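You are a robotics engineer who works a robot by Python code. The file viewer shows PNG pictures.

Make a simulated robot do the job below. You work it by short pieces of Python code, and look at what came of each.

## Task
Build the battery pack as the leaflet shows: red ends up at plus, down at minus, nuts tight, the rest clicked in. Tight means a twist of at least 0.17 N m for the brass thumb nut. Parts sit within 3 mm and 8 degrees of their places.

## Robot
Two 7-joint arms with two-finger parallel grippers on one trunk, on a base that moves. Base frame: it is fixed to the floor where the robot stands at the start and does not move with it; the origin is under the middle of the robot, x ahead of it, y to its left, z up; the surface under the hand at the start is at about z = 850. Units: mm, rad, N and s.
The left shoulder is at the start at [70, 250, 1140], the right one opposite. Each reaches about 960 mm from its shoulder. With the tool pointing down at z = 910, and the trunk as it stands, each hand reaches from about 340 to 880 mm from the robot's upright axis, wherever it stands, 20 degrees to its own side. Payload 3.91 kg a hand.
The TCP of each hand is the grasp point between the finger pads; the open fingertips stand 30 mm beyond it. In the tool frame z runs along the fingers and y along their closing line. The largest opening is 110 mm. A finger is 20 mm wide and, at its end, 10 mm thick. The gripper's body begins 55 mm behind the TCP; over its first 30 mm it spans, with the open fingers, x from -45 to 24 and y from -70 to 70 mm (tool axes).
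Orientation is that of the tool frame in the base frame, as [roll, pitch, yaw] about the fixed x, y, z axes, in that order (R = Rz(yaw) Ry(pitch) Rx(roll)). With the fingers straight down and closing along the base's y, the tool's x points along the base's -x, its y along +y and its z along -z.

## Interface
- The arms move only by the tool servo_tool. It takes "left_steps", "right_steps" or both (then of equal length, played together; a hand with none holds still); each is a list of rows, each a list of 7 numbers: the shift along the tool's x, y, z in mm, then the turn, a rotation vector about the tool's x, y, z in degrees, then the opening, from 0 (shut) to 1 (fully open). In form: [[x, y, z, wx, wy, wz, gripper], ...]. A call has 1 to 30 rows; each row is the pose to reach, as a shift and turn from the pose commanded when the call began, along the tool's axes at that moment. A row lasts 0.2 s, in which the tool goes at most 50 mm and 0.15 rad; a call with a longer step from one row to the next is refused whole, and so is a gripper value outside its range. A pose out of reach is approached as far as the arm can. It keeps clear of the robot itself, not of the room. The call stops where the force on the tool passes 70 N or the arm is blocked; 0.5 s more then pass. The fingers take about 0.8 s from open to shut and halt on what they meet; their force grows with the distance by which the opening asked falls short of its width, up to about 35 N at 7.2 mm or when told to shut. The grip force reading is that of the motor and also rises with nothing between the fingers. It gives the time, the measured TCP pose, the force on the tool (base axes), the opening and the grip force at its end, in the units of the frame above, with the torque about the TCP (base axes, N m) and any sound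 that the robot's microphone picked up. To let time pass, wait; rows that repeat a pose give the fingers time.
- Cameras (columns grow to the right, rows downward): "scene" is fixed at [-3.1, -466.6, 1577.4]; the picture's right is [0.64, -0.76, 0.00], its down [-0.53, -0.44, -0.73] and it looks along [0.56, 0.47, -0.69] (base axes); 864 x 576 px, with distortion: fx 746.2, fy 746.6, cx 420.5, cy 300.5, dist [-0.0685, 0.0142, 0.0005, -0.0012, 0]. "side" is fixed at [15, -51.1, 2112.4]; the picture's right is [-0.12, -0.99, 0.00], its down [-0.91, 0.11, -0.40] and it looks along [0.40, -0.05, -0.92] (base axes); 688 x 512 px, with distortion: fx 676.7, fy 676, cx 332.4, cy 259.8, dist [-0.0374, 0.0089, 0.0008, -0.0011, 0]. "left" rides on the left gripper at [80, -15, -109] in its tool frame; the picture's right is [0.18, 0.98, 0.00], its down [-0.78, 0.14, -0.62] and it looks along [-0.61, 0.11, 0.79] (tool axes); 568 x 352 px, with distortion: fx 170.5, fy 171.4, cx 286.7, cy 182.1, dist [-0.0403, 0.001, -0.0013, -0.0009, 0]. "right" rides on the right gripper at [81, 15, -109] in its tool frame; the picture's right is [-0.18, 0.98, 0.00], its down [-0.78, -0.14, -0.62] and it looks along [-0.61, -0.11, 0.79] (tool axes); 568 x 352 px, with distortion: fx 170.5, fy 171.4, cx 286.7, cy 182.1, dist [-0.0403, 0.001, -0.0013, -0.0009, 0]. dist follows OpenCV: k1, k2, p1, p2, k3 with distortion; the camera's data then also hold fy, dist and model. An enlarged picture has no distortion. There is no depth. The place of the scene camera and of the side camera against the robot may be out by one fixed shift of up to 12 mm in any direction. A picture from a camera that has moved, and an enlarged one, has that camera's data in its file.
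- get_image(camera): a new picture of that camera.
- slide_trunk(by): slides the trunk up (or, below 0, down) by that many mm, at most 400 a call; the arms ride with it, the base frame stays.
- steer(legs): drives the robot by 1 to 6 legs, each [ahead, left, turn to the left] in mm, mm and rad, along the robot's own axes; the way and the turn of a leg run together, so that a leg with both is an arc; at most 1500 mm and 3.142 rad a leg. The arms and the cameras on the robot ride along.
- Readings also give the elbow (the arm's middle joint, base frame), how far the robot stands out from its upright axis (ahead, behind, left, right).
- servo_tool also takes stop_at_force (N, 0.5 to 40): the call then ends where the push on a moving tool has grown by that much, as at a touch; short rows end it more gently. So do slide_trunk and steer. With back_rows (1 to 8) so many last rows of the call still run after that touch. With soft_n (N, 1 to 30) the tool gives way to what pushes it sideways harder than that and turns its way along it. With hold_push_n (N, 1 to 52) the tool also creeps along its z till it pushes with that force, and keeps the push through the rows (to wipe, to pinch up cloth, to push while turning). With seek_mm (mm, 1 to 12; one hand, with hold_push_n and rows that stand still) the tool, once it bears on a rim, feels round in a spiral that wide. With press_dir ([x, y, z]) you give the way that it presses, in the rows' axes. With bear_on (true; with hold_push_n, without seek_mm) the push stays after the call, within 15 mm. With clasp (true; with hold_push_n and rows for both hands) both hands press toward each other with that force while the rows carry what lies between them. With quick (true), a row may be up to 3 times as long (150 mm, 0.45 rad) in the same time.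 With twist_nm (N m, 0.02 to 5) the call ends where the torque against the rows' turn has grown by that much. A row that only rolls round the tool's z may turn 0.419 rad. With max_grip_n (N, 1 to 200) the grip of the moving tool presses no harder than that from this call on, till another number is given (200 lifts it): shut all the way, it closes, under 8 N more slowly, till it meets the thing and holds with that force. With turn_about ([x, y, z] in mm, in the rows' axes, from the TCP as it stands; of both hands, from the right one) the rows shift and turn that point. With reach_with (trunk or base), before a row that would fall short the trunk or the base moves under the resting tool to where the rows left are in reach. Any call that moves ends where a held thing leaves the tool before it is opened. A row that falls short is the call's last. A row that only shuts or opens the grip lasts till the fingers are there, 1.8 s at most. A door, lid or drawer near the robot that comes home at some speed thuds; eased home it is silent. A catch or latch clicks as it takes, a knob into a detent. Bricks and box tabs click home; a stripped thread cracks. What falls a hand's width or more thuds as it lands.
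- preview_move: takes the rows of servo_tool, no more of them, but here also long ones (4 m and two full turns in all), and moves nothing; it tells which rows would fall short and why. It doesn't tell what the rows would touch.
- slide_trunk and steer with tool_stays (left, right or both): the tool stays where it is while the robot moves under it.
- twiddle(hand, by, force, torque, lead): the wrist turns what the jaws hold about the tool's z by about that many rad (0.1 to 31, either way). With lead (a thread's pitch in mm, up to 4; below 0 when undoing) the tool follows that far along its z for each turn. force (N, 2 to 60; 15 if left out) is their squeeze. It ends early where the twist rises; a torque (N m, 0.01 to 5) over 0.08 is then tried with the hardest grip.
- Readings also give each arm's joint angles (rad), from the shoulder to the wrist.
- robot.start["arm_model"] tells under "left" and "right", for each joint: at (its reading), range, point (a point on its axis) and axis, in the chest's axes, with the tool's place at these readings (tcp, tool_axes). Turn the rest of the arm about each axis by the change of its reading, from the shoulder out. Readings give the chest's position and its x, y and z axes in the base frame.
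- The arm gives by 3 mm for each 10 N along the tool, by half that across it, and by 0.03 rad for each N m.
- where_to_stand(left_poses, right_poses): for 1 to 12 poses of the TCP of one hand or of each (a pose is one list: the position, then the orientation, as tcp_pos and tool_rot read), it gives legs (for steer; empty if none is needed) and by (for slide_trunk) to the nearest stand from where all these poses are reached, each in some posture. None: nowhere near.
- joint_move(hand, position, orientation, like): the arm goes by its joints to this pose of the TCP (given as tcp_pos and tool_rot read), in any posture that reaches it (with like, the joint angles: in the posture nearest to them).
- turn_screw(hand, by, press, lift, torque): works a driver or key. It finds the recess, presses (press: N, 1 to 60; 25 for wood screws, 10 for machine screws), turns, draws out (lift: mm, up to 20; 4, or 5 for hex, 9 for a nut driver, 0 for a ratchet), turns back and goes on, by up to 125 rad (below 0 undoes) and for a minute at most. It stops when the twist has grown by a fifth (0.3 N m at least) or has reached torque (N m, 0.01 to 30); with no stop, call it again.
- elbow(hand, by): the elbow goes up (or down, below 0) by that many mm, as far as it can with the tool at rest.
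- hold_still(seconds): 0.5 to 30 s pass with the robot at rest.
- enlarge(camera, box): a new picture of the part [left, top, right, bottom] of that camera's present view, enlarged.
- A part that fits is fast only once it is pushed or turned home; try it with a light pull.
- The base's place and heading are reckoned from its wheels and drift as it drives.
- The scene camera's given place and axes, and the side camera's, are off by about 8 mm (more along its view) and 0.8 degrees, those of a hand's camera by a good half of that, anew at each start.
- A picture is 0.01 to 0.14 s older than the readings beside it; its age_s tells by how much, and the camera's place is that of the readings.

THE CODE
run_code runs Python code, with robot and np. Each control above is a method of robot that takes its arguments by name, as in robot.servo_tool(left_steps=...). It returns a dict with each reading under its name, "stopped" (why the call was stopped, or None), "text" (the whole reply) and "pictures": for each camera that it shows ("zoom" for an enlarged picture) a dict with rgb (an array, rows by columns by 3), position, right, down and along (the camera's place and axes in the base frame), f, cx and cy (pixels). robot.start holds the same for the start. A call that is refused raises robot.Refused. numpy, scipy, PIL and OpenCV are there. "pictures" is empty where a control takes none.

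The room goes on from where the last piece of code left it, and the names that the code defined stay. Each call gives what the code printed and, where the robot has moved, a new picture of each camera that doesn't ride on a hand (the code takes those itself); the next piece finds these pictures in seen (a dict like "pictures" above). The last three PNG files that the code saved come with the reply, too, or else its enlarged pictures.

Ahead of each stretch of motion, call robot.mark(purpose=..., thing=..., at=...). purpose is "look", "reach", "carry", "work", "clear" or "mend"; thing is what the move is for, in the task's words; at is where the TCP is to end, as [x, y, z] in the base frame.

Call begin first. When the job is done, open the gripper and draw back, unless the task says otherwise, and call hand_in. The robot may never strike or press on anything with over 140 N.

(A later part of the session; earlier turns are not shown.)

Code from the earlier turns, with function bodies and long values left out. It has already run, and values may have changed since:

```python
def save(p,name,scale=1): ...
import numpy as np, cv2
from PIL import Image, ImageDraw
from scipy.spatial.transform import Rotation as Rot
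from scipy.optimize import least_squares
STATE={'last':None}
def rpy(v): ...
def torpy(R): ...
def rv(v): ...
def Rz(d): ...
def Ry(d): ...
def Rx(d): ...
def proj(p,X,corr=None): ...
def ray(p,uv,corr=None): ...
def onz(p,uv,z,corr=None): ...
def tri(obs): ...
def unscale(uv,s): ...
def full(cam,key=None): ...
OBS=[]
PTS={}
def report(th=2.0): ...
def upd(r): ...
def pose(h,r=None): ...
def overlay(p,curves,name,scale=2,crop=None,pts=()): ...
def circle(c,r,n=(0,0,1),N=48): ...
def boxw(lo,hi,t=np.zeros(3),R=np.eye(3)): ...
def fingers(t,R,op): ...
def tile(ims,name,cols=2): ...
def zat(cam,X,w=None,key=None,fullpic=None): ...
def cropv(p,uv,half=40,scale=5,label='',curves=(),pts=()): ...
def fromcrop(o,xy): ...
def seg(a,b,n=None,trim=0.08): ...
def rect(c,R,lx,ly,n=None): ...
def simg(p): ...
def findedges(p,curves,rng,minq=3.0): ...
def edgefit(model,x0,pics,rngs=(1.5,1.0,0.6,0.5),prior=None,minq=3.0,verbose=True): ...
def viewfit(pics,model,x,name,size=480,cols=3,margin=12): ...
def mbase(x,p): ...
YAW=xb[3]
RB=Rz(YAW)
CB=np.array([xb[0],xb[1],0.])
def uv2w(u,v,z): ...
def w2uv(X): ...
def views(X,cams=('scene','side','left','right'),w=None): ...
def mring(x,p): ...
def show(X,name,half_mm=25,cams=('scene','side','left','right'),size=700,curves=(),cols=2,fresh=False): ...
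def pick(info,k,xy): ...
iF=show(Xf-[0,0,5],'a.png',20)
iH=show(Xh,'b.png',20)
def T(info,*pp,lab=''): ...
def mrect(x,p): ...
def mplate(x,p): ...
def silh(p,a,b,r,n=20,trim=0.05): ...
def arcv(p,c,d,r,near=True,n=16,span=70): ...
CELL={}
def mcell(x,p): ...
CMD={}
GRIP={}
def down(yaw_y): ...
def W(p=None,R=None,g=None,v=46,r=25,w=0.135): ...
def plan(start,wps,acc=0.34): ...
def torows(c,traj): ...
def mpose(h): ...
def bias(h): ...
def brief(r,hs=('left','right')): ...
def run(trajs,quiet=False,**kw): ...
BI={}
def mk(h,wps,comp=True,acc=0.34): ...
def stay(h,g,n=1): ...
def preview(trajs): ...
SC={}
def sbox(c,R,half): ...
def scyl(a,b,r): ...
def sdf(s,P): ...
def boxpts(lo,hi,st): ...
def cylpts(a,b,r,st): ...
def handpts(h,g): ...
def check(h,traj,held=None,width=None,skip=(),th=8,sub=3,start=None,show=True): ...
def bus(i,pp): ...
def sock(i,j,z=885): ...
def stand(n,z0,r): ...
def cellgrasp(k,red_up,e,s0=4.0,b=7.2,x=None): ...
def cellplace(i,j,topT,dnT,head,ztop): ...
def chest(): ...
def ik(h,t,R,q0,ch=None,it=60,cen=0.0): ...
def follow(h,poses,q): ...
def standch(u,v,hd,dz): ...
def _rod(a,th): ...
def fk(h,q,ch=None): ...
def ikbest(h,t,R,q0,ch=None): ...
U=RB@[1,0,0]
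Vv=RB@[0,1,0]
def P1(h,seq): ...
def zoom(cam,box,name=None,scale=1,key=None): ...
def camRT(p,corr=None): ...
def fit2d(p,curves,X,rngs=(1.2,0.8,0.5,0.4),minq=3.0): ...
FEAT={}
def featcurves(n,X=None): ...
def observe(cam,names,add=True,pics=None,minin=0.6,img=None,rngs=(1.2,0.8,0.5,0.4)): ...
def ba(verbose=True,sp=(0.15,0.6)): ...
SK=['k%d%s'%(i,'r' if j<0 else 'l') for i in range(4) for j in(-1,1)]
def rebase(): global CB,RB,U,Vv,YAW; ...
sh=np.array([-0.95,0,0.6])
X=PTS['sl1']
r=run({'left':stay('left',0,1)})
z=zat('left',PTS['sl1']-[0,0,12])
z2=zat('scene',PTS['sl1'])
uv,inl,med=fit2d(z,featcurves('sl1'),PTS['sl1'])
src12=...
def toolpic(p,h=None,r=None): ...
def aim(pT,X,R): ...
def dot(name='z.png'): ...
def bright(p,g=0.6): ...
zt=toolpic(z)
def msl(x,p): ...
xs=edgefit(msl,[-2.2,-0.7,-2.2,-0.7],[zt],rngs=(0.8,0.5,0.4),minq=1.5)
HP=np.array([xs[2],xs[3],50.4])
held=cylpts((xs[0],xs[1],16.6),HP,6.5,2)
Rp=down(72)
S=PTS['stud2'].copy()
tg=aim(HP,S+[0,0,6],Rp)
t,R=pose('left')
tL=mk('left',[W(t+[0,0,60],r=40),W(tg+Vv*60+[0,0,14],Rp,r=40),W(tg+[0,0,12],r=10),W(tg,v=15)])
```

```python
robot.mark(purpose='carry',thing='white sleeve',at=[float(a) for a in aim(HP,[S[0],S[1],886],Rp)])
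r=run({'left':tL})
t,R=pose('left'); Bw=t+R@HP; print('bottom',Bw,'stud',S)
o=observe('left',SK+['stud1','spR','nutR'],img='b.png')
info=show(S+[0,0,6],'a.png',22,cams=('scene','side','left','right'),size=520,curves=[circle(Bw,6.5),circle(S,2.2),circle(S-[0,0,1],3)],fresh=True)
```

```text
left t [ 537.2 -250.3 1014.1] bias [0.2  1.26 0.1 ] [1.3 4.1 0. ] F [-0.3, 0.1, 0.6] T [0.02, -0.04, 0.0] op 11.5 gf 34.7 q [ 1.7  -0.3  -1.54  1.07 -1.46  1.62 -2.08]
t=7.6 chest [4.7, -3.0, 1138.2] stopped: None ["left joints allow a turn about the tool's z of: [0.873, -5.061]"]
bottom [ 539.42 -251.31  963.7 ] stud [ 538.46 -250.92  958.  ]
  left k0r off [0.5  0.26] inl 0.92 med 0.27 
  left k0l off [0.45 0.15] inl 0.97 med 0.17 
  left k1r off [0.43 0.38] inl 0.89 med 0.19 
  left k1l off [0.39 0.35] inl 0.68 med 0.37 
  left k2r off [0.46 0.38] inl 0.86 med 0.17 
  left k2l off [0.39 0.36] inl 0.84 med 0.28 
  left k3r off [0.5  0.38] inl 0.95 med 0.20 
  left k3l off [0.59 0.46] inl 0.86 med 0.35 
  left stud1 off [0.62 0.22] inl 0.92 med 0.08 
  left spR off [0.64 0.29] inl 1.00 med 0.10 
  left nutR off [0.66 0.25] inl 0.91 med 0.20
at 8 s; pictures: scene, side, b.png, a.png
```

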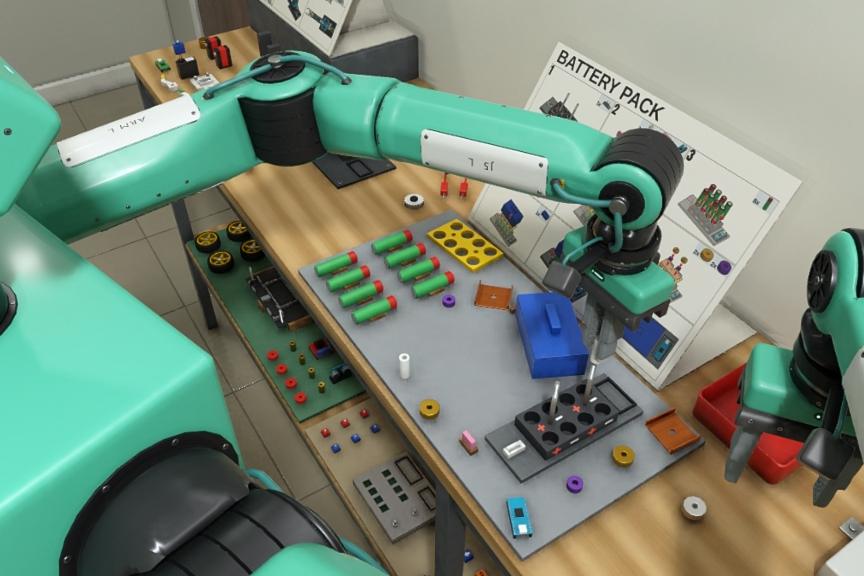

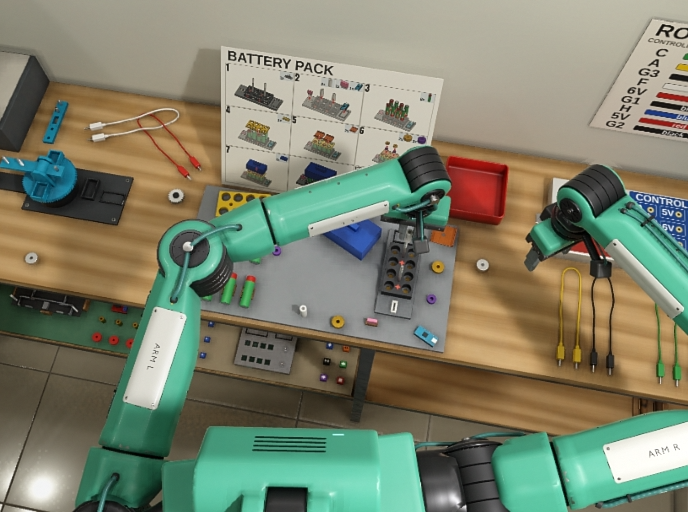

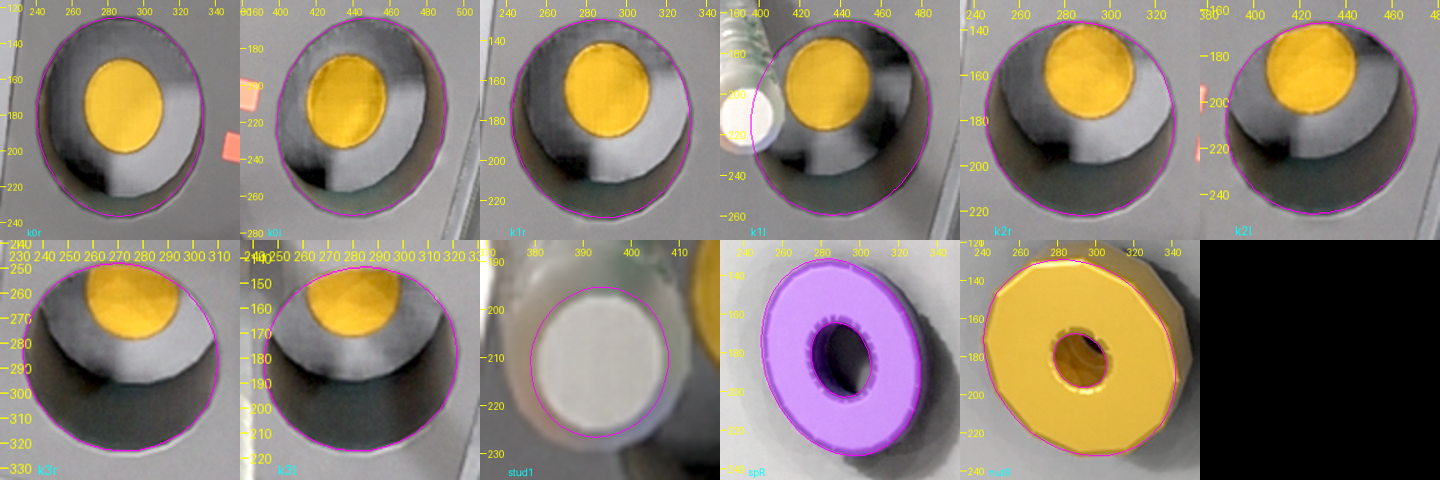

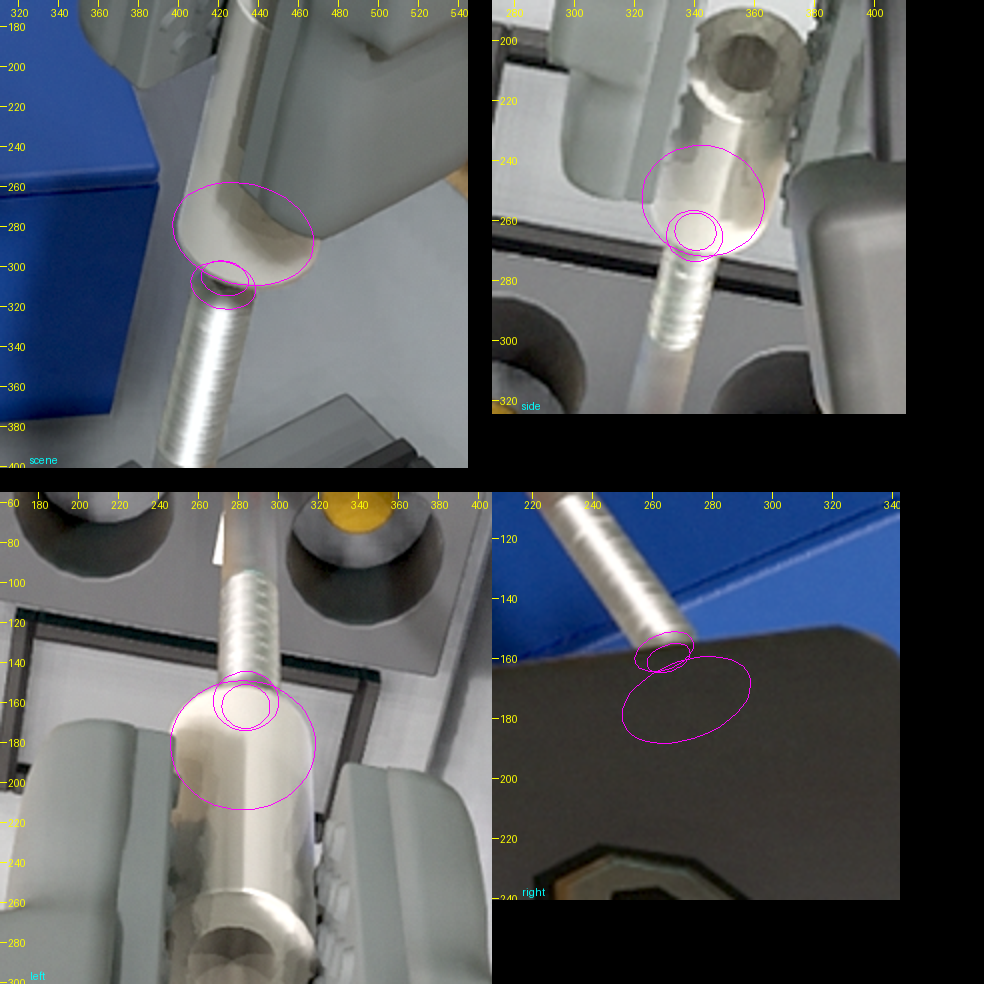

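```python
src13=r'''
def truepose(h,o,sp=(0.6,2.5),verbose=True):
    """tool pose that best explains the known features in the hand camera"""
    t,R=pose(h); L=[(toolpic(z,h),PTS[n],uv) for n,(z,uv,e,ok) in o.items() if ok]
    def f(x):
        Rn=rv(x[3:]/1000)@R; return np.concatenate([x/np.repeat(sp,3)]+[(proj(p,(X-t-x[:3])@Rn)-uv)/0.6 for p,X,uv in L])
    s=least_squares(f,np.zeros(6),loss='soft_l1')
    if verbose: print('truepose shift',s.x[:3],'mrad',s.x[3:],'rms px %.2f'%(0.6*np.sqrt(np.mean(s.fun[6:]**2))),len(L))
    return t+s.x[:3],rv(s.x[3:]/1000)@R
def rel(h,ds,gs=None):
    """rows as shifts (base axes) from the commanded pose"""
    return [(CMD[h][0]+np.asarray(d,float),CMD[h][1],GRIP[h] if gs is None else gs[i]) for i,d in enumerate(ds)]
'''
open('geo.py','a').write(src13); exec(src13)
FEAT['stud1']=FEAT['stud2']=(2.0,)
sd=ba(sp=(0.35,1.5)); rebase()
tt,Rt=truepose('left',o); print('hand cam says',tt+Rt@HP)
def mb(x,p): return [arcv(p,x[:3],[0,0,1],6.5,span=75 if p['cam']=='side' else 55,n=24)]+silh(p,x[:3]+[0,0,1],x[:3]+[0,0,10],6.5,8)
xq=edgefit(mb,Bw,[info[0][0],info[1][0]],rngs=(0.8,0.5,0.4),prior=[2,2,0.4]); print(PTS['stud2'],uv2w(26,0,958)); dot()
```

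```text
scene [-2.31 -0.32 -3.09  1.41 -8.95  1.79] +- [0.57 0.83 0.58 0.85 0.73 0.6 ]
side [-9.3  -3.01 -2.36 -3.09  3.77  1.88] +- [0.81 1.26 0.79 1.08 0.7  0.36]
left [ 1.88 -2.8  -4.91 -3.08  0.27 -2.89] +- [0.1  0.46 0.61 1.36 0.72 0.58]
right [ 1.05  1.13  3.79 -3.31  8.08 -5.25] +- [0.1  0.45 0.6  1.34 0.74 0.65]
cost 53.2 n 183
  shot ('left', 0.0) [-0.09 -0.18  0.21 -0.21  0.13  0.59]
  shot ('left', 2.9) [-0.45 -0.7   0.16  1.23 -0.61 -0.97]
  shot ('left', 4.2) [-0.05  0.78 -0.15 -0.2  -1.93  0.58]
  shot ('left', 7.6) [ 0.27  0.28  0.24 -0.1   1.3  -0.86]
  shot ('right', 0.0) [-0.01  0.04  0.22 -0.77 -0.19 -0.86]
  shot ('right', 2.9) [ 0.2  -0.01 -0.49  1.    1.36  1.13]
  res 156 right fin [-0.15 -2.92] px 0.46 mm
base [ 513.78 -242.77    0.  ] -18.358491015178277 z 885.5860141854018 scale 1.0019567152064002 studs [-26.13   0.09 958.1 ] [ 26.08   0.15 957.55]
truepose shift [-0.4  -0.21  0.01] mrad [-0.47  0.13 -1.52] rms px 0.20 11
hand cam says [ 539.01 -251.55  963.72]
fit [ 538.71 -252.02  964.9 ] n 70 med px 0.37 inl 0.91
[ 538.58 -250.84  957.55] [ 538.45 -250.96  958.  ]
at 8 s; pictures: z.png
```

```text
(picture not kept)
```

```python
c=np.array([-0.35,0.85,0]); BI['left']=bias('left')[0]
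ds=[c+[0,0,-d] for d in (2,5,8,11,15,20,25,30,35,40,45,50,55,60,65,70,74,76.5,78.3)]
r=run({'left':rel('left',ds)},stop_at_force=6)
t,R=pose('left'); print(t+R@HP); dot()
```

```text
left t [ 536.5 -250.1  936.7] bias [-0.15  0.61  1.  ] [0.6 2.2 0. ] F [1.6, -1.7, 2.0] T [-0.01, -0.06, 0.01] op 11.5 gf 34.6 q [ 1.59 -0.3  -1.63  1.1  -1.53  1.52 -2.06]
t=11.7 chest [4.9, -3.3, 1138.3] stopped: None ["left joints allow a turn about the tool's z of: [0.873, -5.061]"]
[ 538.81 -251.14  886.31]
at 12 s; pictures: scene, side, z.png
```

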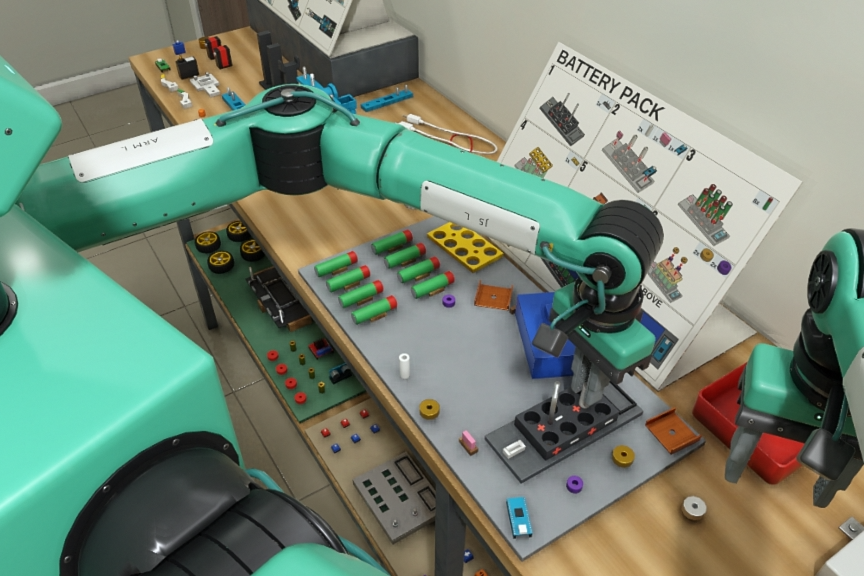

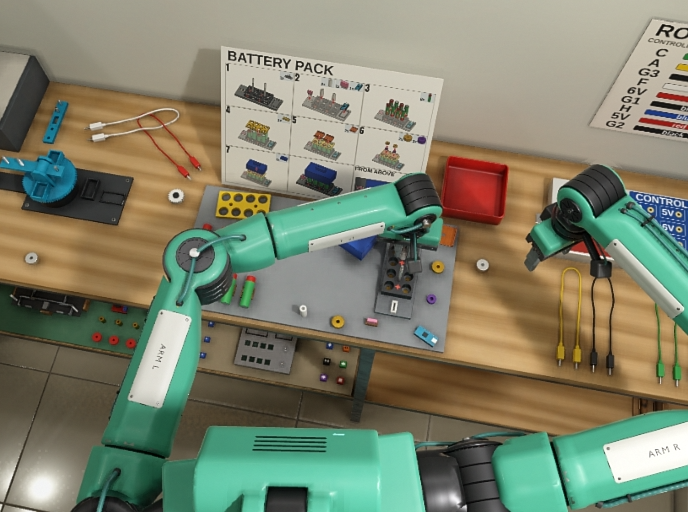

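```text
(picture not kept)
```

```python
def mark(p,thing,at): robot.mark(purpose=p,thing=thing,at=[round(float(a),1) for a in at])
def ROT(v): return rv(np.array(v)/1000.)
t,R=pose('left'); X=PTS['sl2']
SC['sl1']=scyl(uv2w(26,0,886),uv2w(26,0,920),6.5)
mark('clear','white sleeve',t+[0,0,65])
r=run({'left':stay('left',24)},quiet=True)
tL=mk('left',[W([t[0],t[1],1022],r=22),W([X[0],X[1],975],down(80),r=40),W([X[0],X[1],910],v=25)],comp=(np.array([-0.6,1.3,0.2]),ROT([1.3,3,0])))
check('left',tL)
mark('reach','white sleeve',[X[0],X[1],910])
r=run({'left':tL}); print(pose('left')[0]-X)
o=observe('left',['nutL','k0l','k0r','k1l','k2l','k3l'],rngs=(2,1.2,0.8,0.5,0.4)); tt,Rt=truepose('left',o); print((X-tt)@Rt)
z=zat('left',X-[0,0,12]); z2=zat('scene',uv2w(26,0,915))
tile([overlay(bright(z),featcurves('sl2'),None,1.2),overlay(z2,[],None,1,crop=(200,100,660,520))],'a.png')
```

```text
clear left 12 rows: [((4.5, 11), ('fing', 'sl2')), ((5.1, 1), ('fing', 'sl1'))]
left t [451.9 -42.3 910.3] bias [-1.01  1.61  0.5 ] [ 4.8  2.4 -1.1] F [-1.1, -0.8, 0.2] T [0.0, 0.03, 0.0] op 24.0 gf 0.1 q [ 1.56  0.24 -1.67  1.91 -1.62  1.48 -1.65]
t=15.0 chest [3.7, -1.6, 1142.4] stopped: None ["left joints allow a turn about the tool's z of: [1.222, -4.712]"]
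[-0.41  0.31 16.84]
  left nutL off [-0.34  1.15] inl 0.81 med 0.19 
  left k0l off [-0.57  1.41] inl 0.95 med 0.30 
  left k0r off [-0.48  1.37] inl 0.95 med 0.26 
  left k1l off [-0.66  1.46] inl 0.92 med 0.14 
  left k2l off [-0.62  1.35] inl 1.00 med 0.19 
  left k3l off [-0.69  1.34] inl 0.95 med 0.10 
truepose shift [ 0.18 -1.    0.32] mrad [ 0.1  -0.04  0.56] rms px 0.15 6
[-0.11  0.66 17.16]
at 15 s; pictures: scene, side, a.png
```

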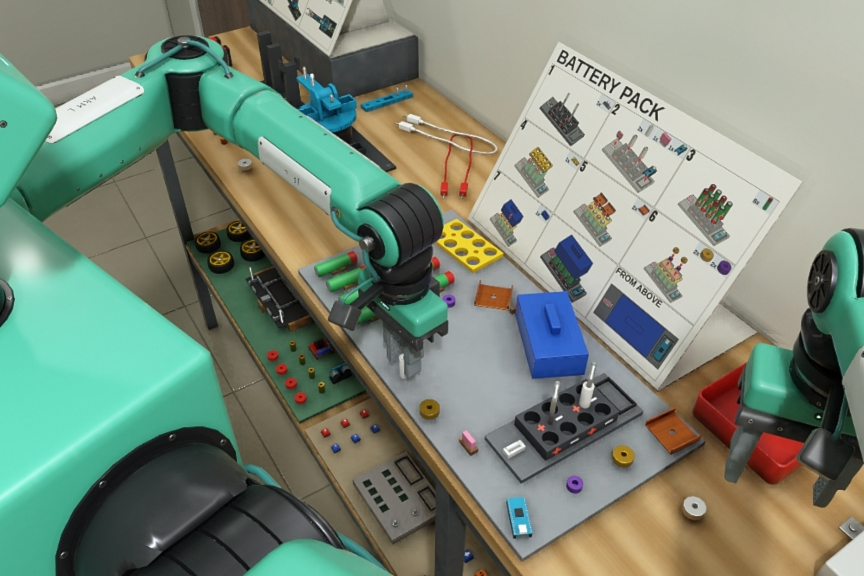

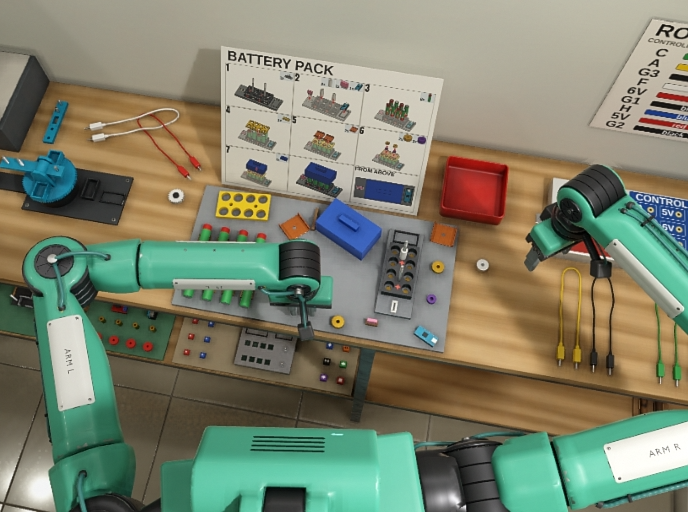

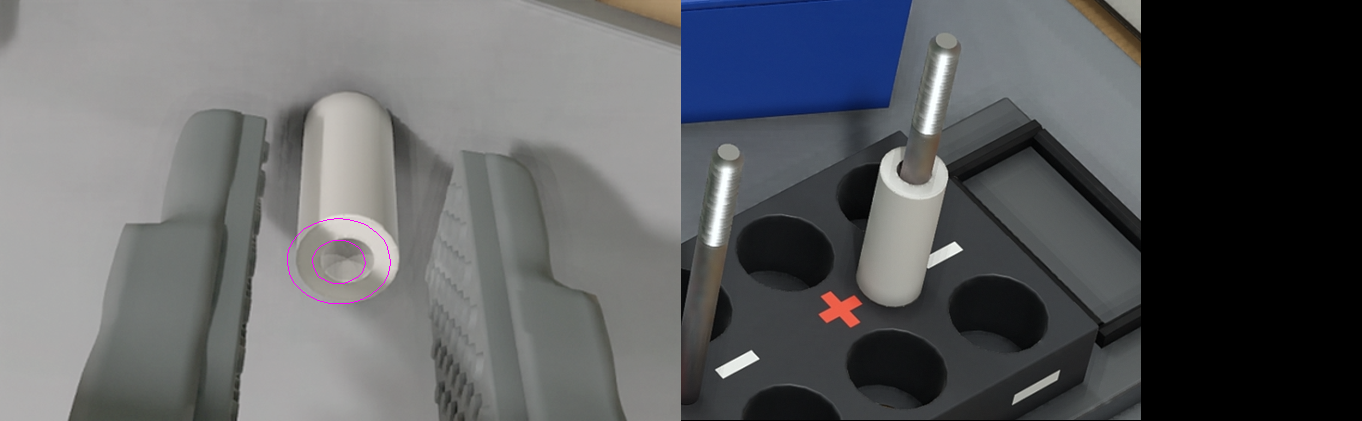

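```python
r=run({'left':stay('left',0)},quiet=True); print(r['left_opening'])
z=zat('left',X-[0,0,12]); zt=toolpic(z); ZT=17.0
def msl(x,p):
    a=np.array([x[0],x[1],ZT]); b=np.array([x[2],x[3],ZT+33.8])
    return [circle(a,3.3,N=36),arcv(p,a,[0,0,1],6.5,near=False,span=50),arcv(p,b,[0,0,1],6.5,span=65)]+silh(p,a+(b-a)*0.6,b,6.5,10)
xs=edgefit(msl,[-0.1,-0.2,-0.1,0],[zt],rngs=(1,0.8,0.5,0.4),minq=1.5)
SC.pop('sl2'); HP=np.array([xs[2],xs[3],ZT+33.8]); held=cylpts((xs[0],xs[1],ZT),HP,6.5,2)
S=PTS['stud1'].copy(); S[2]=958; tg=aim(HP,S+[0,0,5],Rp); t,R=pose('left')
tL=mk('left',[W(t+[0,0,60],r=40),W(tg+Vv*60+[0,0,14],Rp,r=40),W(tg+[0,0,12],r=10),W(tg,v=15)],comp=(np.array([-0.2,1.0,0.1]),ROT([1,3.5,0])))
check('left',tL,held,13)
mark('carry','white sleeve',aim(HP,[S[0],S[1],886],Rp))
r=run({'left':tL})
o=observe('left',['k0l','k0r','k1l','k1r','k2r','k2l','spR','nutR'],rngs=(2,1.2,0.8,0.5,0.4)); tt,Rt=truepose('left',o); Bw=tt+Rt@HP; print(Bw,S)
info=show(S+[0,0,6],'b.png',20,cams=('scene','side'),size=400,curves=[circle(Bw,6.5),circle(S-[0,0,1],3)],fresh=True)
zt2=toolpic(zat('left',Bw+[0,0,20])); xs2=edgefit(msl,xs,[zt2],rngs=(0.8,0.5,0.4),minq=1.5); viewfit([zt2],msl,xs2,'a.png',400,1);
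```

```text
11.6
fit [ 0.11 -0.08 -1.32 -0.28] n 56 med px 0.41 inl 0.77
clear left 10 rows: [((0.9, 0), ('held', 'mat')), ((4.8, 9), ('held', 'stud1'))]
left t [ 486.2 -232.9 1012.5] bias [-1.83  1.89 -1.2 ] [-4.   3.   5.6] F [0.7, 0.3, -0.1] T [-0.01, -0.01, 0.03] op 11.6 gf 35.3 q [ 1.69 -0.23 -1.53  1.31 -1.46  1.6  -1.91]
t=18.1 chest [4.3, -3.0, 1142.2] stopped: None ["left joints allow a turn about the tool's z of: [1.047, -5.061]"]
  left k0l off [-0.51  0.47] inl 0.86 med 0.23 
  left k0r off [-0.45  0.38] inl 0.84 med 0.30 
  left k1l off [-0.33  0.5 ] inl 0.86 med 0.30 
  left k1r off [-0.35  0.37] inl 0.92 med 0.37 
  left k2r off [-0.4   0.31] inl 0.76 med 0.27 
  left k2l off [-0.23  0.5 ] inl 0.54 med 0.45 REJECT
  left spR off [-0.45  0.37] inl 0.96 med 0.09 
  left nutR off [-0.46  0.38] inl 0.96 med 0.12 
truepose shift [ 0.42 -0.34 -0.22] mrad [-0.62 -0.57 -0.06] rms px 0.20 7
[ 487.85 -234.19  961.49] [ 489.01 -234.46  958.  ]
fit [ 0.56 -0.05 -1.33 -0.09] n 61 med px 0.38 inl 0.85
at 18 s; pictures: scene, side, b.png, a.png
```

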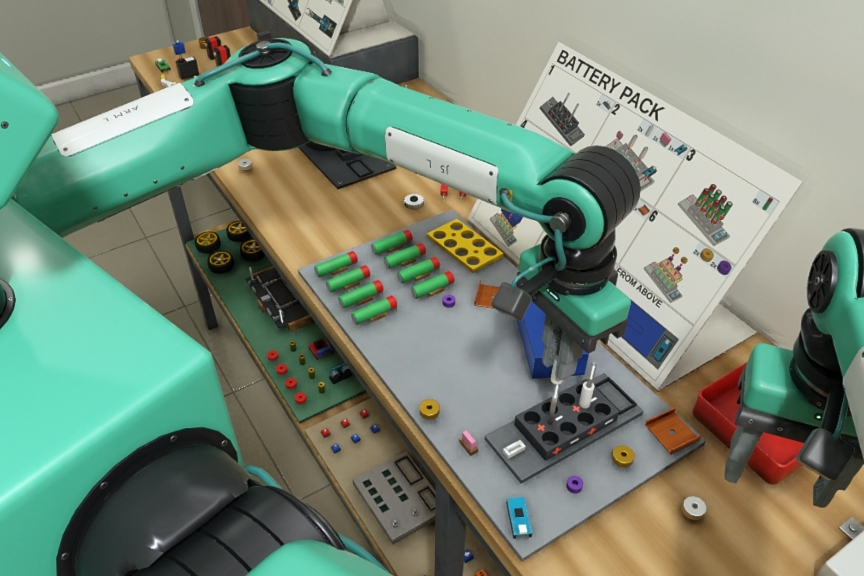

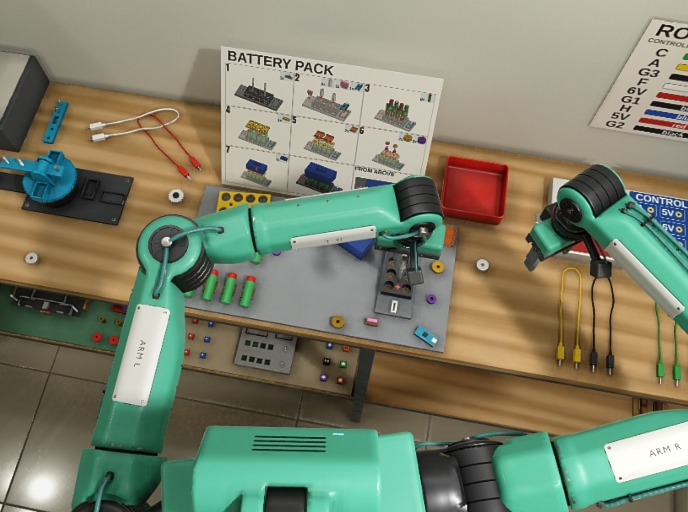

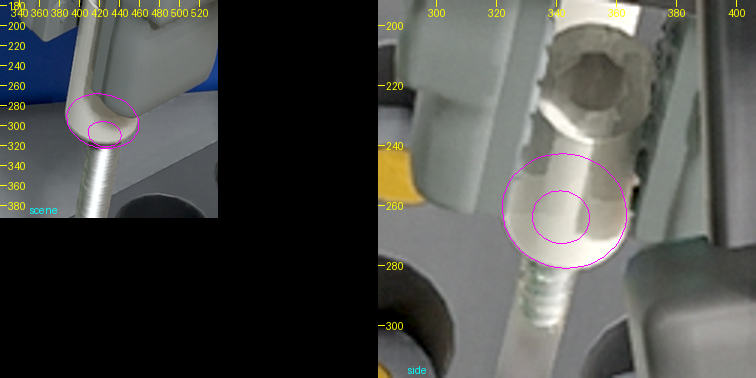

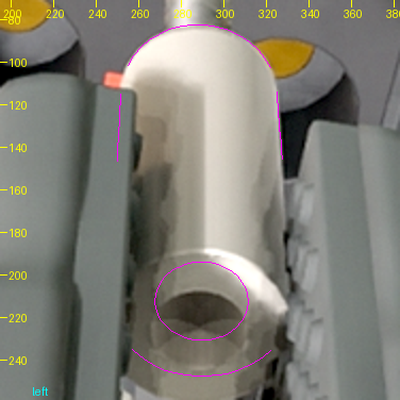

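```python
def intool(p,tp):
    """fixed or other-hand picture in the frame of this true tool pose"""
    t,R=tp; q={k:v for k,v in p.items() if k!='_R0'}; q['position']=(p['position']-t)@R
    for k in('right','down','along'): q[k]=p[k]@R
    return q
def msl3(x,p):
    a=np.array([x[0],x[1],x[4]]); b=np.array([x[2],x[3],x[4]+34])
    if p['cam']=='left': return [circle(a,3.3,N=36),arcv(p,a,[0,0,1],6.5,span=50),arcv(p,b,[0,0,1],6.4,span=65)]+silh(p,a+(b-a)*0.7,b,6.5,10)
    if p['cam']=='side': return [arcv(p,b,[0,0,1],6.4,span=80,n=24),circle(a,3.3,N=24)]
    return [arcv(p,b,[0,0,1],6.4,span=60,n=24)]+silh(p,a+(b-a)*0.85,b,6.5,6)
pp=[zt2]+[intool(i[0],(tt,Rt)) for i in info]
x5=edgefit(msl3,[-2.0,-0.1,-1.0,-0.1,16.5],pp,rngs=(0.8,0.5,0.4),minq=1.5,prior=[2,1,2,1,2])
viewfit(pp,msl3,x5,'a.png',400,3); print(tt+Rt@[x5[2],x5[3],x5[4]+34], tt+Rt@[x5[0],x5[1],x5[4]],S)
```

```text
fit [-0.4  -0.08 -0.34 -0.29 14.84] n 161 med px 0.35 inl 0.87
[ 486.91 -233.9   963.44] [ 486.99 -233.52  997.44] [ 489.01 -234.46  958.  ]
at 18 s; pictures: a.png
```

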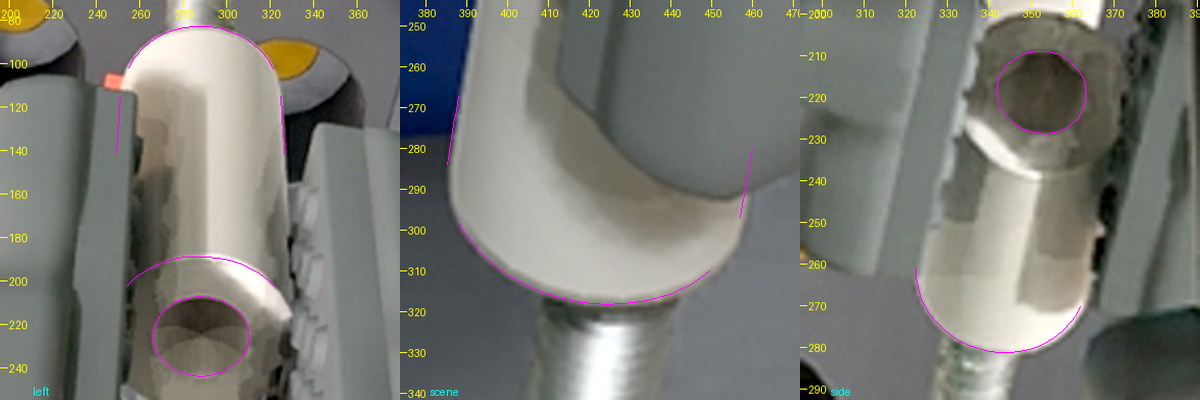

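```python
HP=np.array([x5[2],x5[3],x5[4]+34]); c=np.array([1.9,-0.55,0]); BI['left']=bias('left')[0]
ds=[c+[0,0,-d] for d in (1,3.5,6.5,10,15,20,25,30,35,40,45,50,55,60,65,70,74,76.5,78)]
r=run({'left':rel('left',ds)},stop_at_force=6)
t,R=pose('left'); print(t+R@HP); dot()
```

```text
left t [ 489.4 -233.7  935.9] bias [-0.53  1.64  0.2 ] [-4.3  5.2  4.6] F [-2.9, 0.5, 0.9] T [0.01, 0.06, 0.01] op 11.6 gf 35.1 q [ 1.59 -0.23 -1.63  1.31 -1.54  1.51 -1.91]
t=22.3 chest [2.7, -2.8, 1140.2] stopped: None ["left joints allow a turn about the tool's z of: [1.047, -4.887]"]
[ 489.56 -234.34  887.06]
at 22 s; pictures: scene, side, z.png
```

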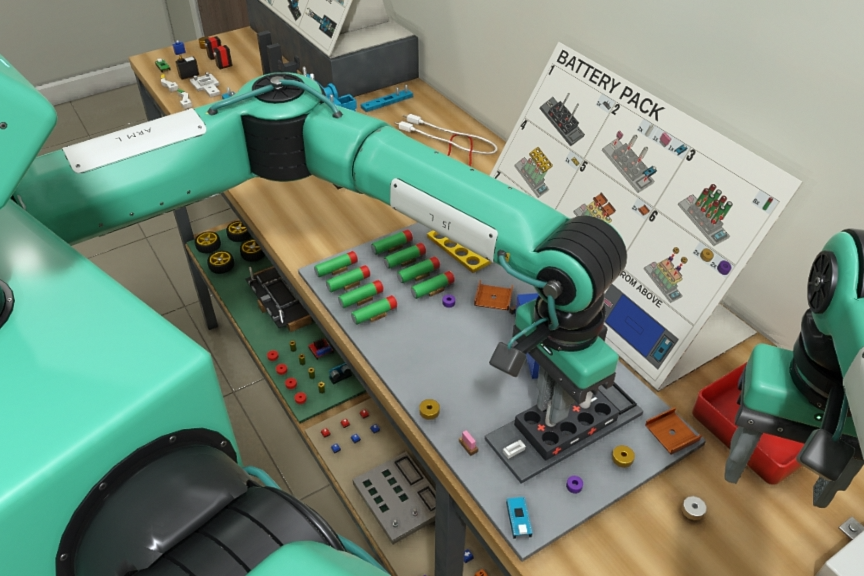

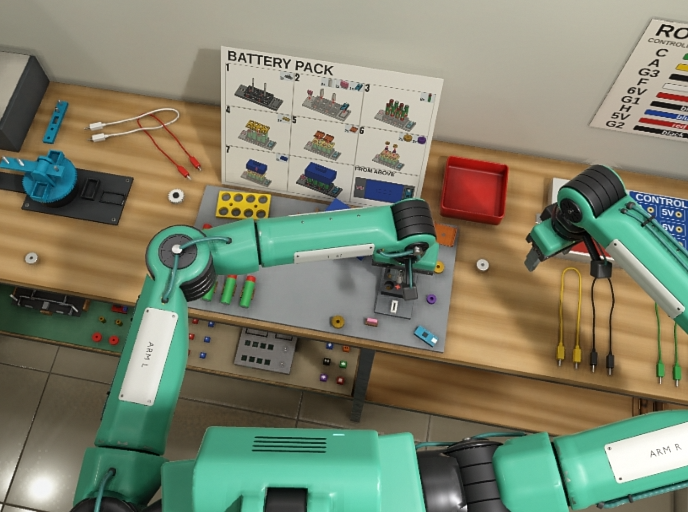

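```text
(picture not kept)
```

```python
sh=np.array([0.8,0,0])
for n,s in list(SC.items()):
    if n not in('sl1',): SC[n]=(s[0],s[1]+sh,s[2]+sh if s[0]=='c' else s[2],s[3])
SC['sl2']=scyl(uv2w(-26,0,886),uv2w(-26,0,920),6.5)
def T0(info,*pp): return tri([pick(info,k,xy) for k,xy in pp])[0]
fc=np.array([T0(iF,(0,(196,186)),(1,(848,300)),(2,(478,1066)),(3,(1180,963))),T0(iF,(0,(268,146)),(1,(856,217)),(2,(472,1190)),(3,(1139,1074))),T0(iF,(0,(432,345)),(1,(1146,266)),(2,(114,982)),(3,(873,1030))),T0(iF,(0,(362,385)),(1,(1132,348)),(2,(122,860)),(3,(913,918)))])
FU=fc.mean(0); d=fc[0]+fc[1]-fc[2]-fc[3]; FUy=np.degrees(np.arctan2(d[1],d[0])); print(FU,FUy)
hc=np.array([T0(iH,(0,(107,338)),(1,(858,461)),(2,(441,818)),(3,(1113,763))),T0(iH,(0,(410,174)),(1,(915,123)),(2,(428,1282)),(3,(967,1177))),T0(iH,(0,(510,291)),(1,(1076,152)),(2,(225,1172)),(3,(819,1150))),T0(iH,(0,(204,456)),(1,(1020,493)),(2,(232,698)),(3,(955,735)))]); print(w2uv(hc),w2uv(hc.mean(0)))
def cellpick(k,red_up,z=892.5):
    x=CELL[k]; d=Rz(x[3])@[1,0,0]; p=np.array([x[0],x[1],z])+d*(9 if red_up else 56)
    return p,down(x[3]+(270 if red_up else 90))
t,R=pose('left'); pc,Rc=cellpick('n1',0)
mark('clear','white sleeve',t+[0,0,65])
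r=run({'left':stay('left',24)},quiet=True)
tL=mk('left',[W([t[0],t[1],1022],r=22),W(pc+[0,0,90],Rc,g=27,r=40),W(pc+[0,0,40])],comp=(np.array([-0.8,1.6,0.3]),ROT([1,3,0])))
tR=stay('right',60,4)+mk('right',[W([FU[0]-10,FU[1]-60,1000],down(150),g=22,r=60),W([FU[0],FU[1],930],down(FUy+90),g=18)])
check('left',tL); check('right',tR)
def handgap(tl,tr):
    from scipy.spatial import cKDTree
    N=max(len(tl),len(tr)); tl=list(tl)+[tl[-1]]*(N-len(tl)); tr=list(tr)+[tr[-1]]*(N-len(tr)); out=[]
    for a,b in zip(tl,tr):
        Pa=np.concatenate(list(handpts('left',max(a[2],18)).values()))@a[1].T+a[0]; Pb=np.concatenate(list(handpts('right',max(b[2],18)).values()))@b[1].T+b[0]
        out.append(cKDTree(Pa).query(Pb)[0].min())
    print('hand gap',np.round(out)); return min(out)
handgap(tL,tR)
mark('reach','fuse',[FU[0],FU[1],900])
r=run({'left':tL,'right':tR})
o=observe('right',['spR','nutL','k0l','k0r','k1l','k1r','stud1'],rngs=(2,1.2,0.8,0.5,0.4),img='b.png'); tt,Rt=truepose('right',o)
z=zat('right',FU-[0,0,5]); print((FU-tt)@Rt); overlay(bright(z),rect(FU,Rz(FUy),19,6),'a.png',1.5);
```

```text
[ 417.45 -171.87  878.92] 72.68214947432571
[[-87.92   5.44 874.15]
 [-63.83   5.55 874.15]
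 [-63.85  -5.23 874.36]
 [-87.93  -5.3  874.18]] [-75.88   0.12 874.21]
clear left 12 rows: [((5.1, 0), ('fing', 'sl2'))]
clear right 15 rows: []
hand gap [ 92.  92.  92. 130. 169. 195. 210. 221. 232. 222. 188. 153. 128. 114. 109.]
left t [532.   55.6 931.7] bias [-0.15  2.37 -0.5 ] [-0.5  3.5  2.7] F [0.6, 1.3, 0.7] T [-0.01, 0.02, -0.01] op 26.2 gf 0.1 q [ 1.58  0.47 -1.63  1.85 -1.58  1.51 -2.07]
right t [ 417.  -172.   931.7] bias [-2.95  1.87  0.8 ] [1.9 7.1 1.2] F [0.2, 0.0, 0.3] T [-0.03, -0.01, -0.02] op 18.1 gf 0.1 q [-0.94  2.51  0.8   2.3   1.74 -0.99  0.14]
t=27.2 chest [4.6, -0.6, 1141.6] stopped: None ["left joints allow a turn about the tool's z of: [0.873, -5.061]", "right joints allow a turn about the tool's z of: [2.793, -3.142]"]
  right spR off [0.68 1.79] inl 0.97 med 0.19 
  right nutL off [-1.4   0.92] inl 0.19 med 0.41 REJECT
  right k0l off [1.13 2.24] inl 0.73 med 0.32 
  right k0r off [0.93 1.96] inl 0.76 med 0.58 
  right k1l off [1.24 2.38] inl 0.62 med 0.38 
  right k1r off [1.17 1.96] inl 0.76 med 0.36 
  right stud1 off [-1.03 -0.2 ] inl 0.38 med 0.84 REJECT
truepose shift [-0.19 -1.94 -1.19] mrad [-1.95  1.08 -0.54] rms px 0.42 5
[-2.39 -0.32 51.59]
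at 27 s; pictures: scene, side, b.png, a.png
```

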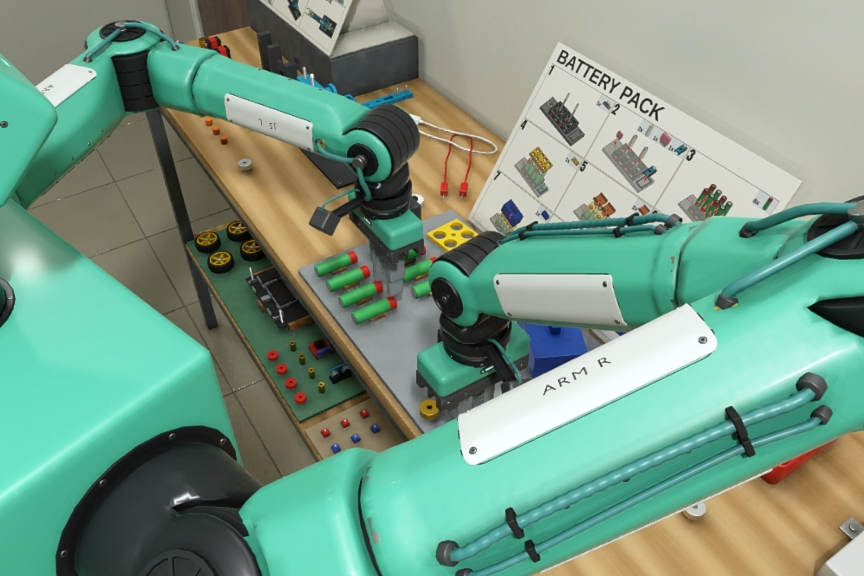

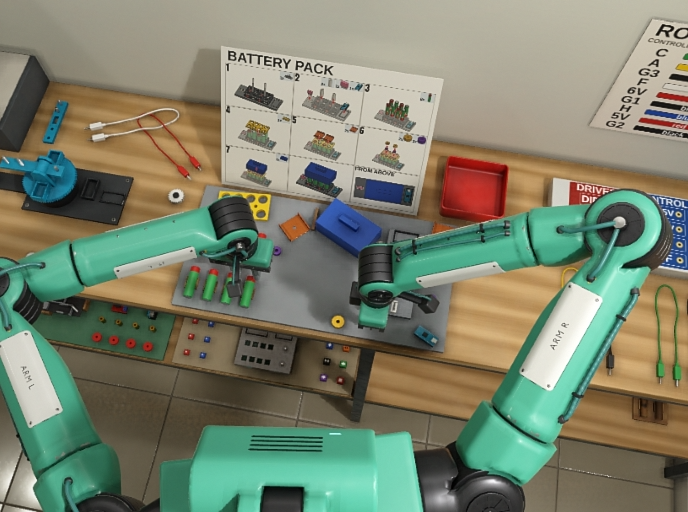

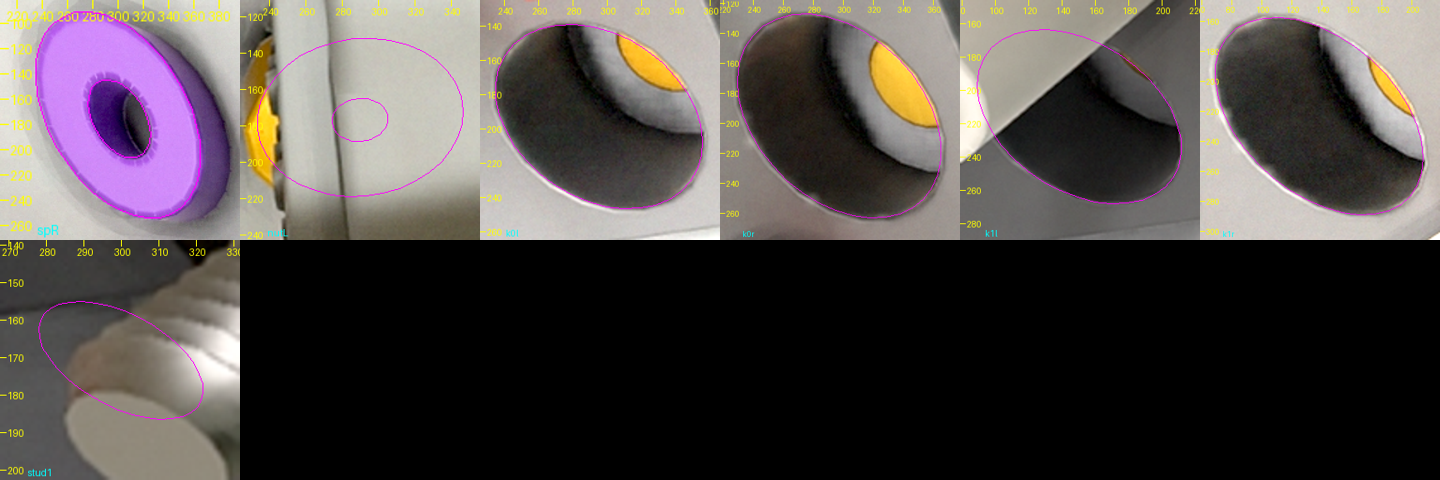

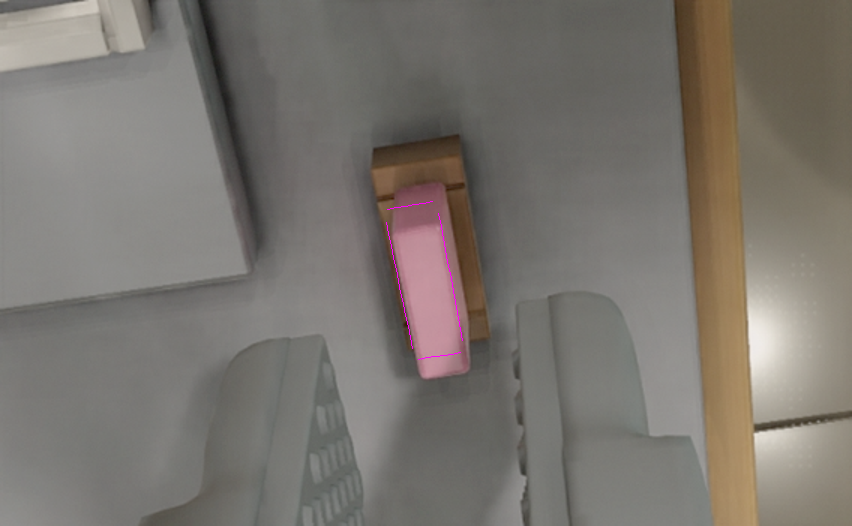

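```python
RECTF={}
def featcurves(n,X=None):
    X=PTS[n] if X is None else X
    if n in RECTF: return rect(X,Rz(RECTF[n][0]),RECTF[n][1],RECTF[n][2],14)
    return [circle(X,r,N=36) for r in FEAT[n]]
def observe2(cam,names,first,**kw):
    """find the first features, take their pose out, then look for all"""
    h=cam; o=observe(cam,first,add=False,rngs=(2.5,1.5,0.8,0.5,0.4),pics=[zat(cam,PTS[n]) for n in first]); tt,Rt=truepose(h,o,verbose=False); t,R=pose(h)
    fp=full(cam); out={}; ims=[]; zs=[]
    for n in names:
        X=PTS[n]; Xr=t+R@((X-tt)@Rt); Rc,tc=camRT(fp); q=(Xr-tc)@Rc; u,v=proj(fp,Xr)
        if q[2]<20 or abs(q[0]/q[2])>1.9 or not(8<u<560 and 8<v<344): continue
        z=None
        for c in zs:
            a=np.concatenate([proj(c,k) for k in featcurves(n,Xr)])
            if a.min()>10 and a[:,0].max()<558 and a[:,1].max()<341: z=c; break
        if z is None: z=zat(cam,Xr,fullpic=fp); zs.append(z)
        uv,inl,med=fit2d(z,featcurves(n,Xr),Xr,(0.8,0.5,0.4))
        if uv is None: continue
        ok=inl>=kw.get('minin',0.6); out[n]=(z,uv,onz(z,uv,X[2])-X,ok)
        if ok and kw.get('add',True): OBS.append((z,n,uv,0.35))
        if kw.get('img'):
            e=onz(z,uv,X[2]); cv=[proj(z,c) for c in featcurves(n,e)]; half=int(np.abs(np.concatenate(cv)-uv).max()+10)
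            ims.append(cropv(z,uv,half,max(1,round(200/2/half)),n+' %.2f'%inl,curves=cv).resize((200,200)))
    if ims: tile(ims,kw['img'],6)
    print(cam,'used',[n for n in out if out[n][3]],'not',[n for n in out if not out[n][3]])
    return out
PTS['holder']=hc.mean(0); RECTF['holder']=(YAW,24.1,10.75); FEAT['holder']=(13,)
for i in iH: observe(i[0]['cam'],['holder'],pics=[i[0]])
OBS[:]=[x for x in OBS if x[0].get('shot')!=('right',STATE['last']['time'])]
o=observe2('right',['spR','k0l','k0r','k1l','k1r','k2r','k3r','stud1','holder','nutR'],['spR','k0l','k0r'],img='b.png')
sd=ba(sp=(0.6,1.5)); rebase(); tt,Rt=truepose('right',o)
zt=toolpic(z)
def mfu(x,p): return rect(x[:3],Rz(x[3]),18.6,5.7,16)
xf=edgefit(mfu,list((FU-tt)@Rt)+[0],[zt],prior=[2,2,0.2,2],minq=1.5); print('fuse',tt+Rt@xf[:3],FU)
```

```text
right used ['spR', 'k0l', 'k0r', 'k1r', 'k2r', 'k3r', 'stud1', 'holder', 'nutR'] not ['k1l']
scene [-1.96 -0.25 -3.06  1.59 -9.56  2.03] +- [0.58 0.8  0.59 0.81 0.73 0.55]
side [-8.61 -3.28 -2.55 -3.37  3.09  1.89] +- [0.86 1.17 0.8  1.   0.76 0.38]
left [ 1.88 -2.79 -4.91 -3.    0.29 -2.92] +- [0.1  0.45 0.6  1.18 0.7  0.54]
right [ 0.99  1.15  3.76 -2.98  8.56 -5.33] +- [0.09 0.44 0.6  1.12 0.69 0.61]
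cost 60.6 n 209
  shot ('left', 2.9) [-0.68 -0.69  0.31  1.16 -0.83 -1.17]
  shot ('left', 4.2) [-0.21  0.89 -0.23 -0.53 -1.56  0.78]
  shot ('left', 7.6) [ 0.09  0.39  0.35  0.14  1.12 -1.06]
  shot ('left', 15.0) [ 0.78 -0.3   0.23 -0.1  -0.49  0.23]
  shot ('left', 18.1) [ 0.11 -0.19 -0.44  0.23  0.31  0.07]
  shot ('right', 0.0) [-0.14  0.11  0.23 -0.54 -0.03 -1.01]
  shot ('right', 2.9) [ 0.05  0.08 -0.85  1.18  1.05  0.73]
  shot ('right', 27.2) [ 0.46  1.95  0.39 -0.59 -0.87  0.03]
base [ 513.69 -242.54    0.  ] -18.35366494424392 z 885.5918852121024 scale 1.002025230287601 studs [-26.1    0.09 957.92] [ 26.11   0.12 957.53]
truepose shift [-0.41 -1.79 -0.88] mrad [-0.22  0.91  0.55] rms px 0.12 9
fit [-1.27 -0.21 49.2   0.38] n 62 med px 0.2 inl 0.92
fuse [ 416.83 -172.66  881.62] [ 417.45 -171.87  878.92]
at 27 s; pictures: b.png
```

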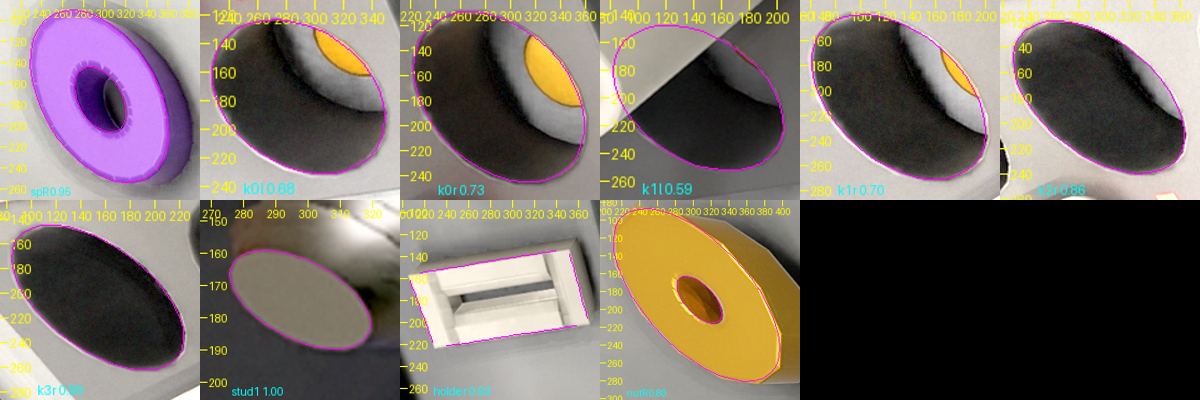

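```python
def tb(h,tp): return (tp[0]-CMD[h][0],tp[1]@CMD[h][1].T)
CB_={}; CB_['right']=tb('right',(tt,Rt)); print(CB_['right'][0],Rot.from_matrix(CB_['right'][1]).as_rotvec()*1000)
tR=mk('right',[W([FU[0],FU[1],910],down(FUy+90),g=15,v=25,r=5),W([FU[0],FU[1],900],v=20)],comp=CB_['right'])
check('right',tR)
r=run({'right':tR+[(tR[-1][0],tR[-1][1],0)]})
o=observe2('right',['spR','k0l','k0r','k1r','holder','nutR'],['spR','k0r']); tt,Rt=truepose('right',o); print((FU-tt)@Rt,Rot.from_matrix(Rt@down(FUy+90).T).as_rotvec()*1000)
z=zat('right',FU-[0,0,2]); zt=toolpic(z); pT=(FU-tt)@Rt
overlay(bright(zt),rect(pT,np.eye(3),19,6),'a.png',1.5);
```

```text
[-3.37  0.08 -0.08] [1.66 8.05 1.7 ]
clear right 3 rows: [((0.8, 1), ('fing', 'fuse')), ((2.1, 2), ('fing', 'plate')), ((3.2, 2), ('fing', 'fstand'))]
right t [ 419.3 -169.1  899.5] bias [-1.52  2.84 -0.58] [ 3.1  5.9 -1.2] F [-0.5, -0.1, 0.2] T [0.03, 0.02, 0.0] op 4.9 gf 35.2 q [-1.    2.54  0.76  2.29  1.65 -0.93  0.21]
t=28.7 chest [4.5, -0.5, 1141.6] stopped: None ["right joints allow a turn about the tool's z of: [2.793, -3.142]"]
right used ['spR', 'k0l', 'k0r', 'k1r', 'holder', 'nutR'] not []
truepose shift [-1.13 -0.78 -1.52] mrad [ 0.1   0.37 -0.52] rms px 0.22 6
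[ 2.15  0.11 19.06] [ 1.53 -1.74 -3.47]
at 29 s; pictures: scene, side, a.png
```

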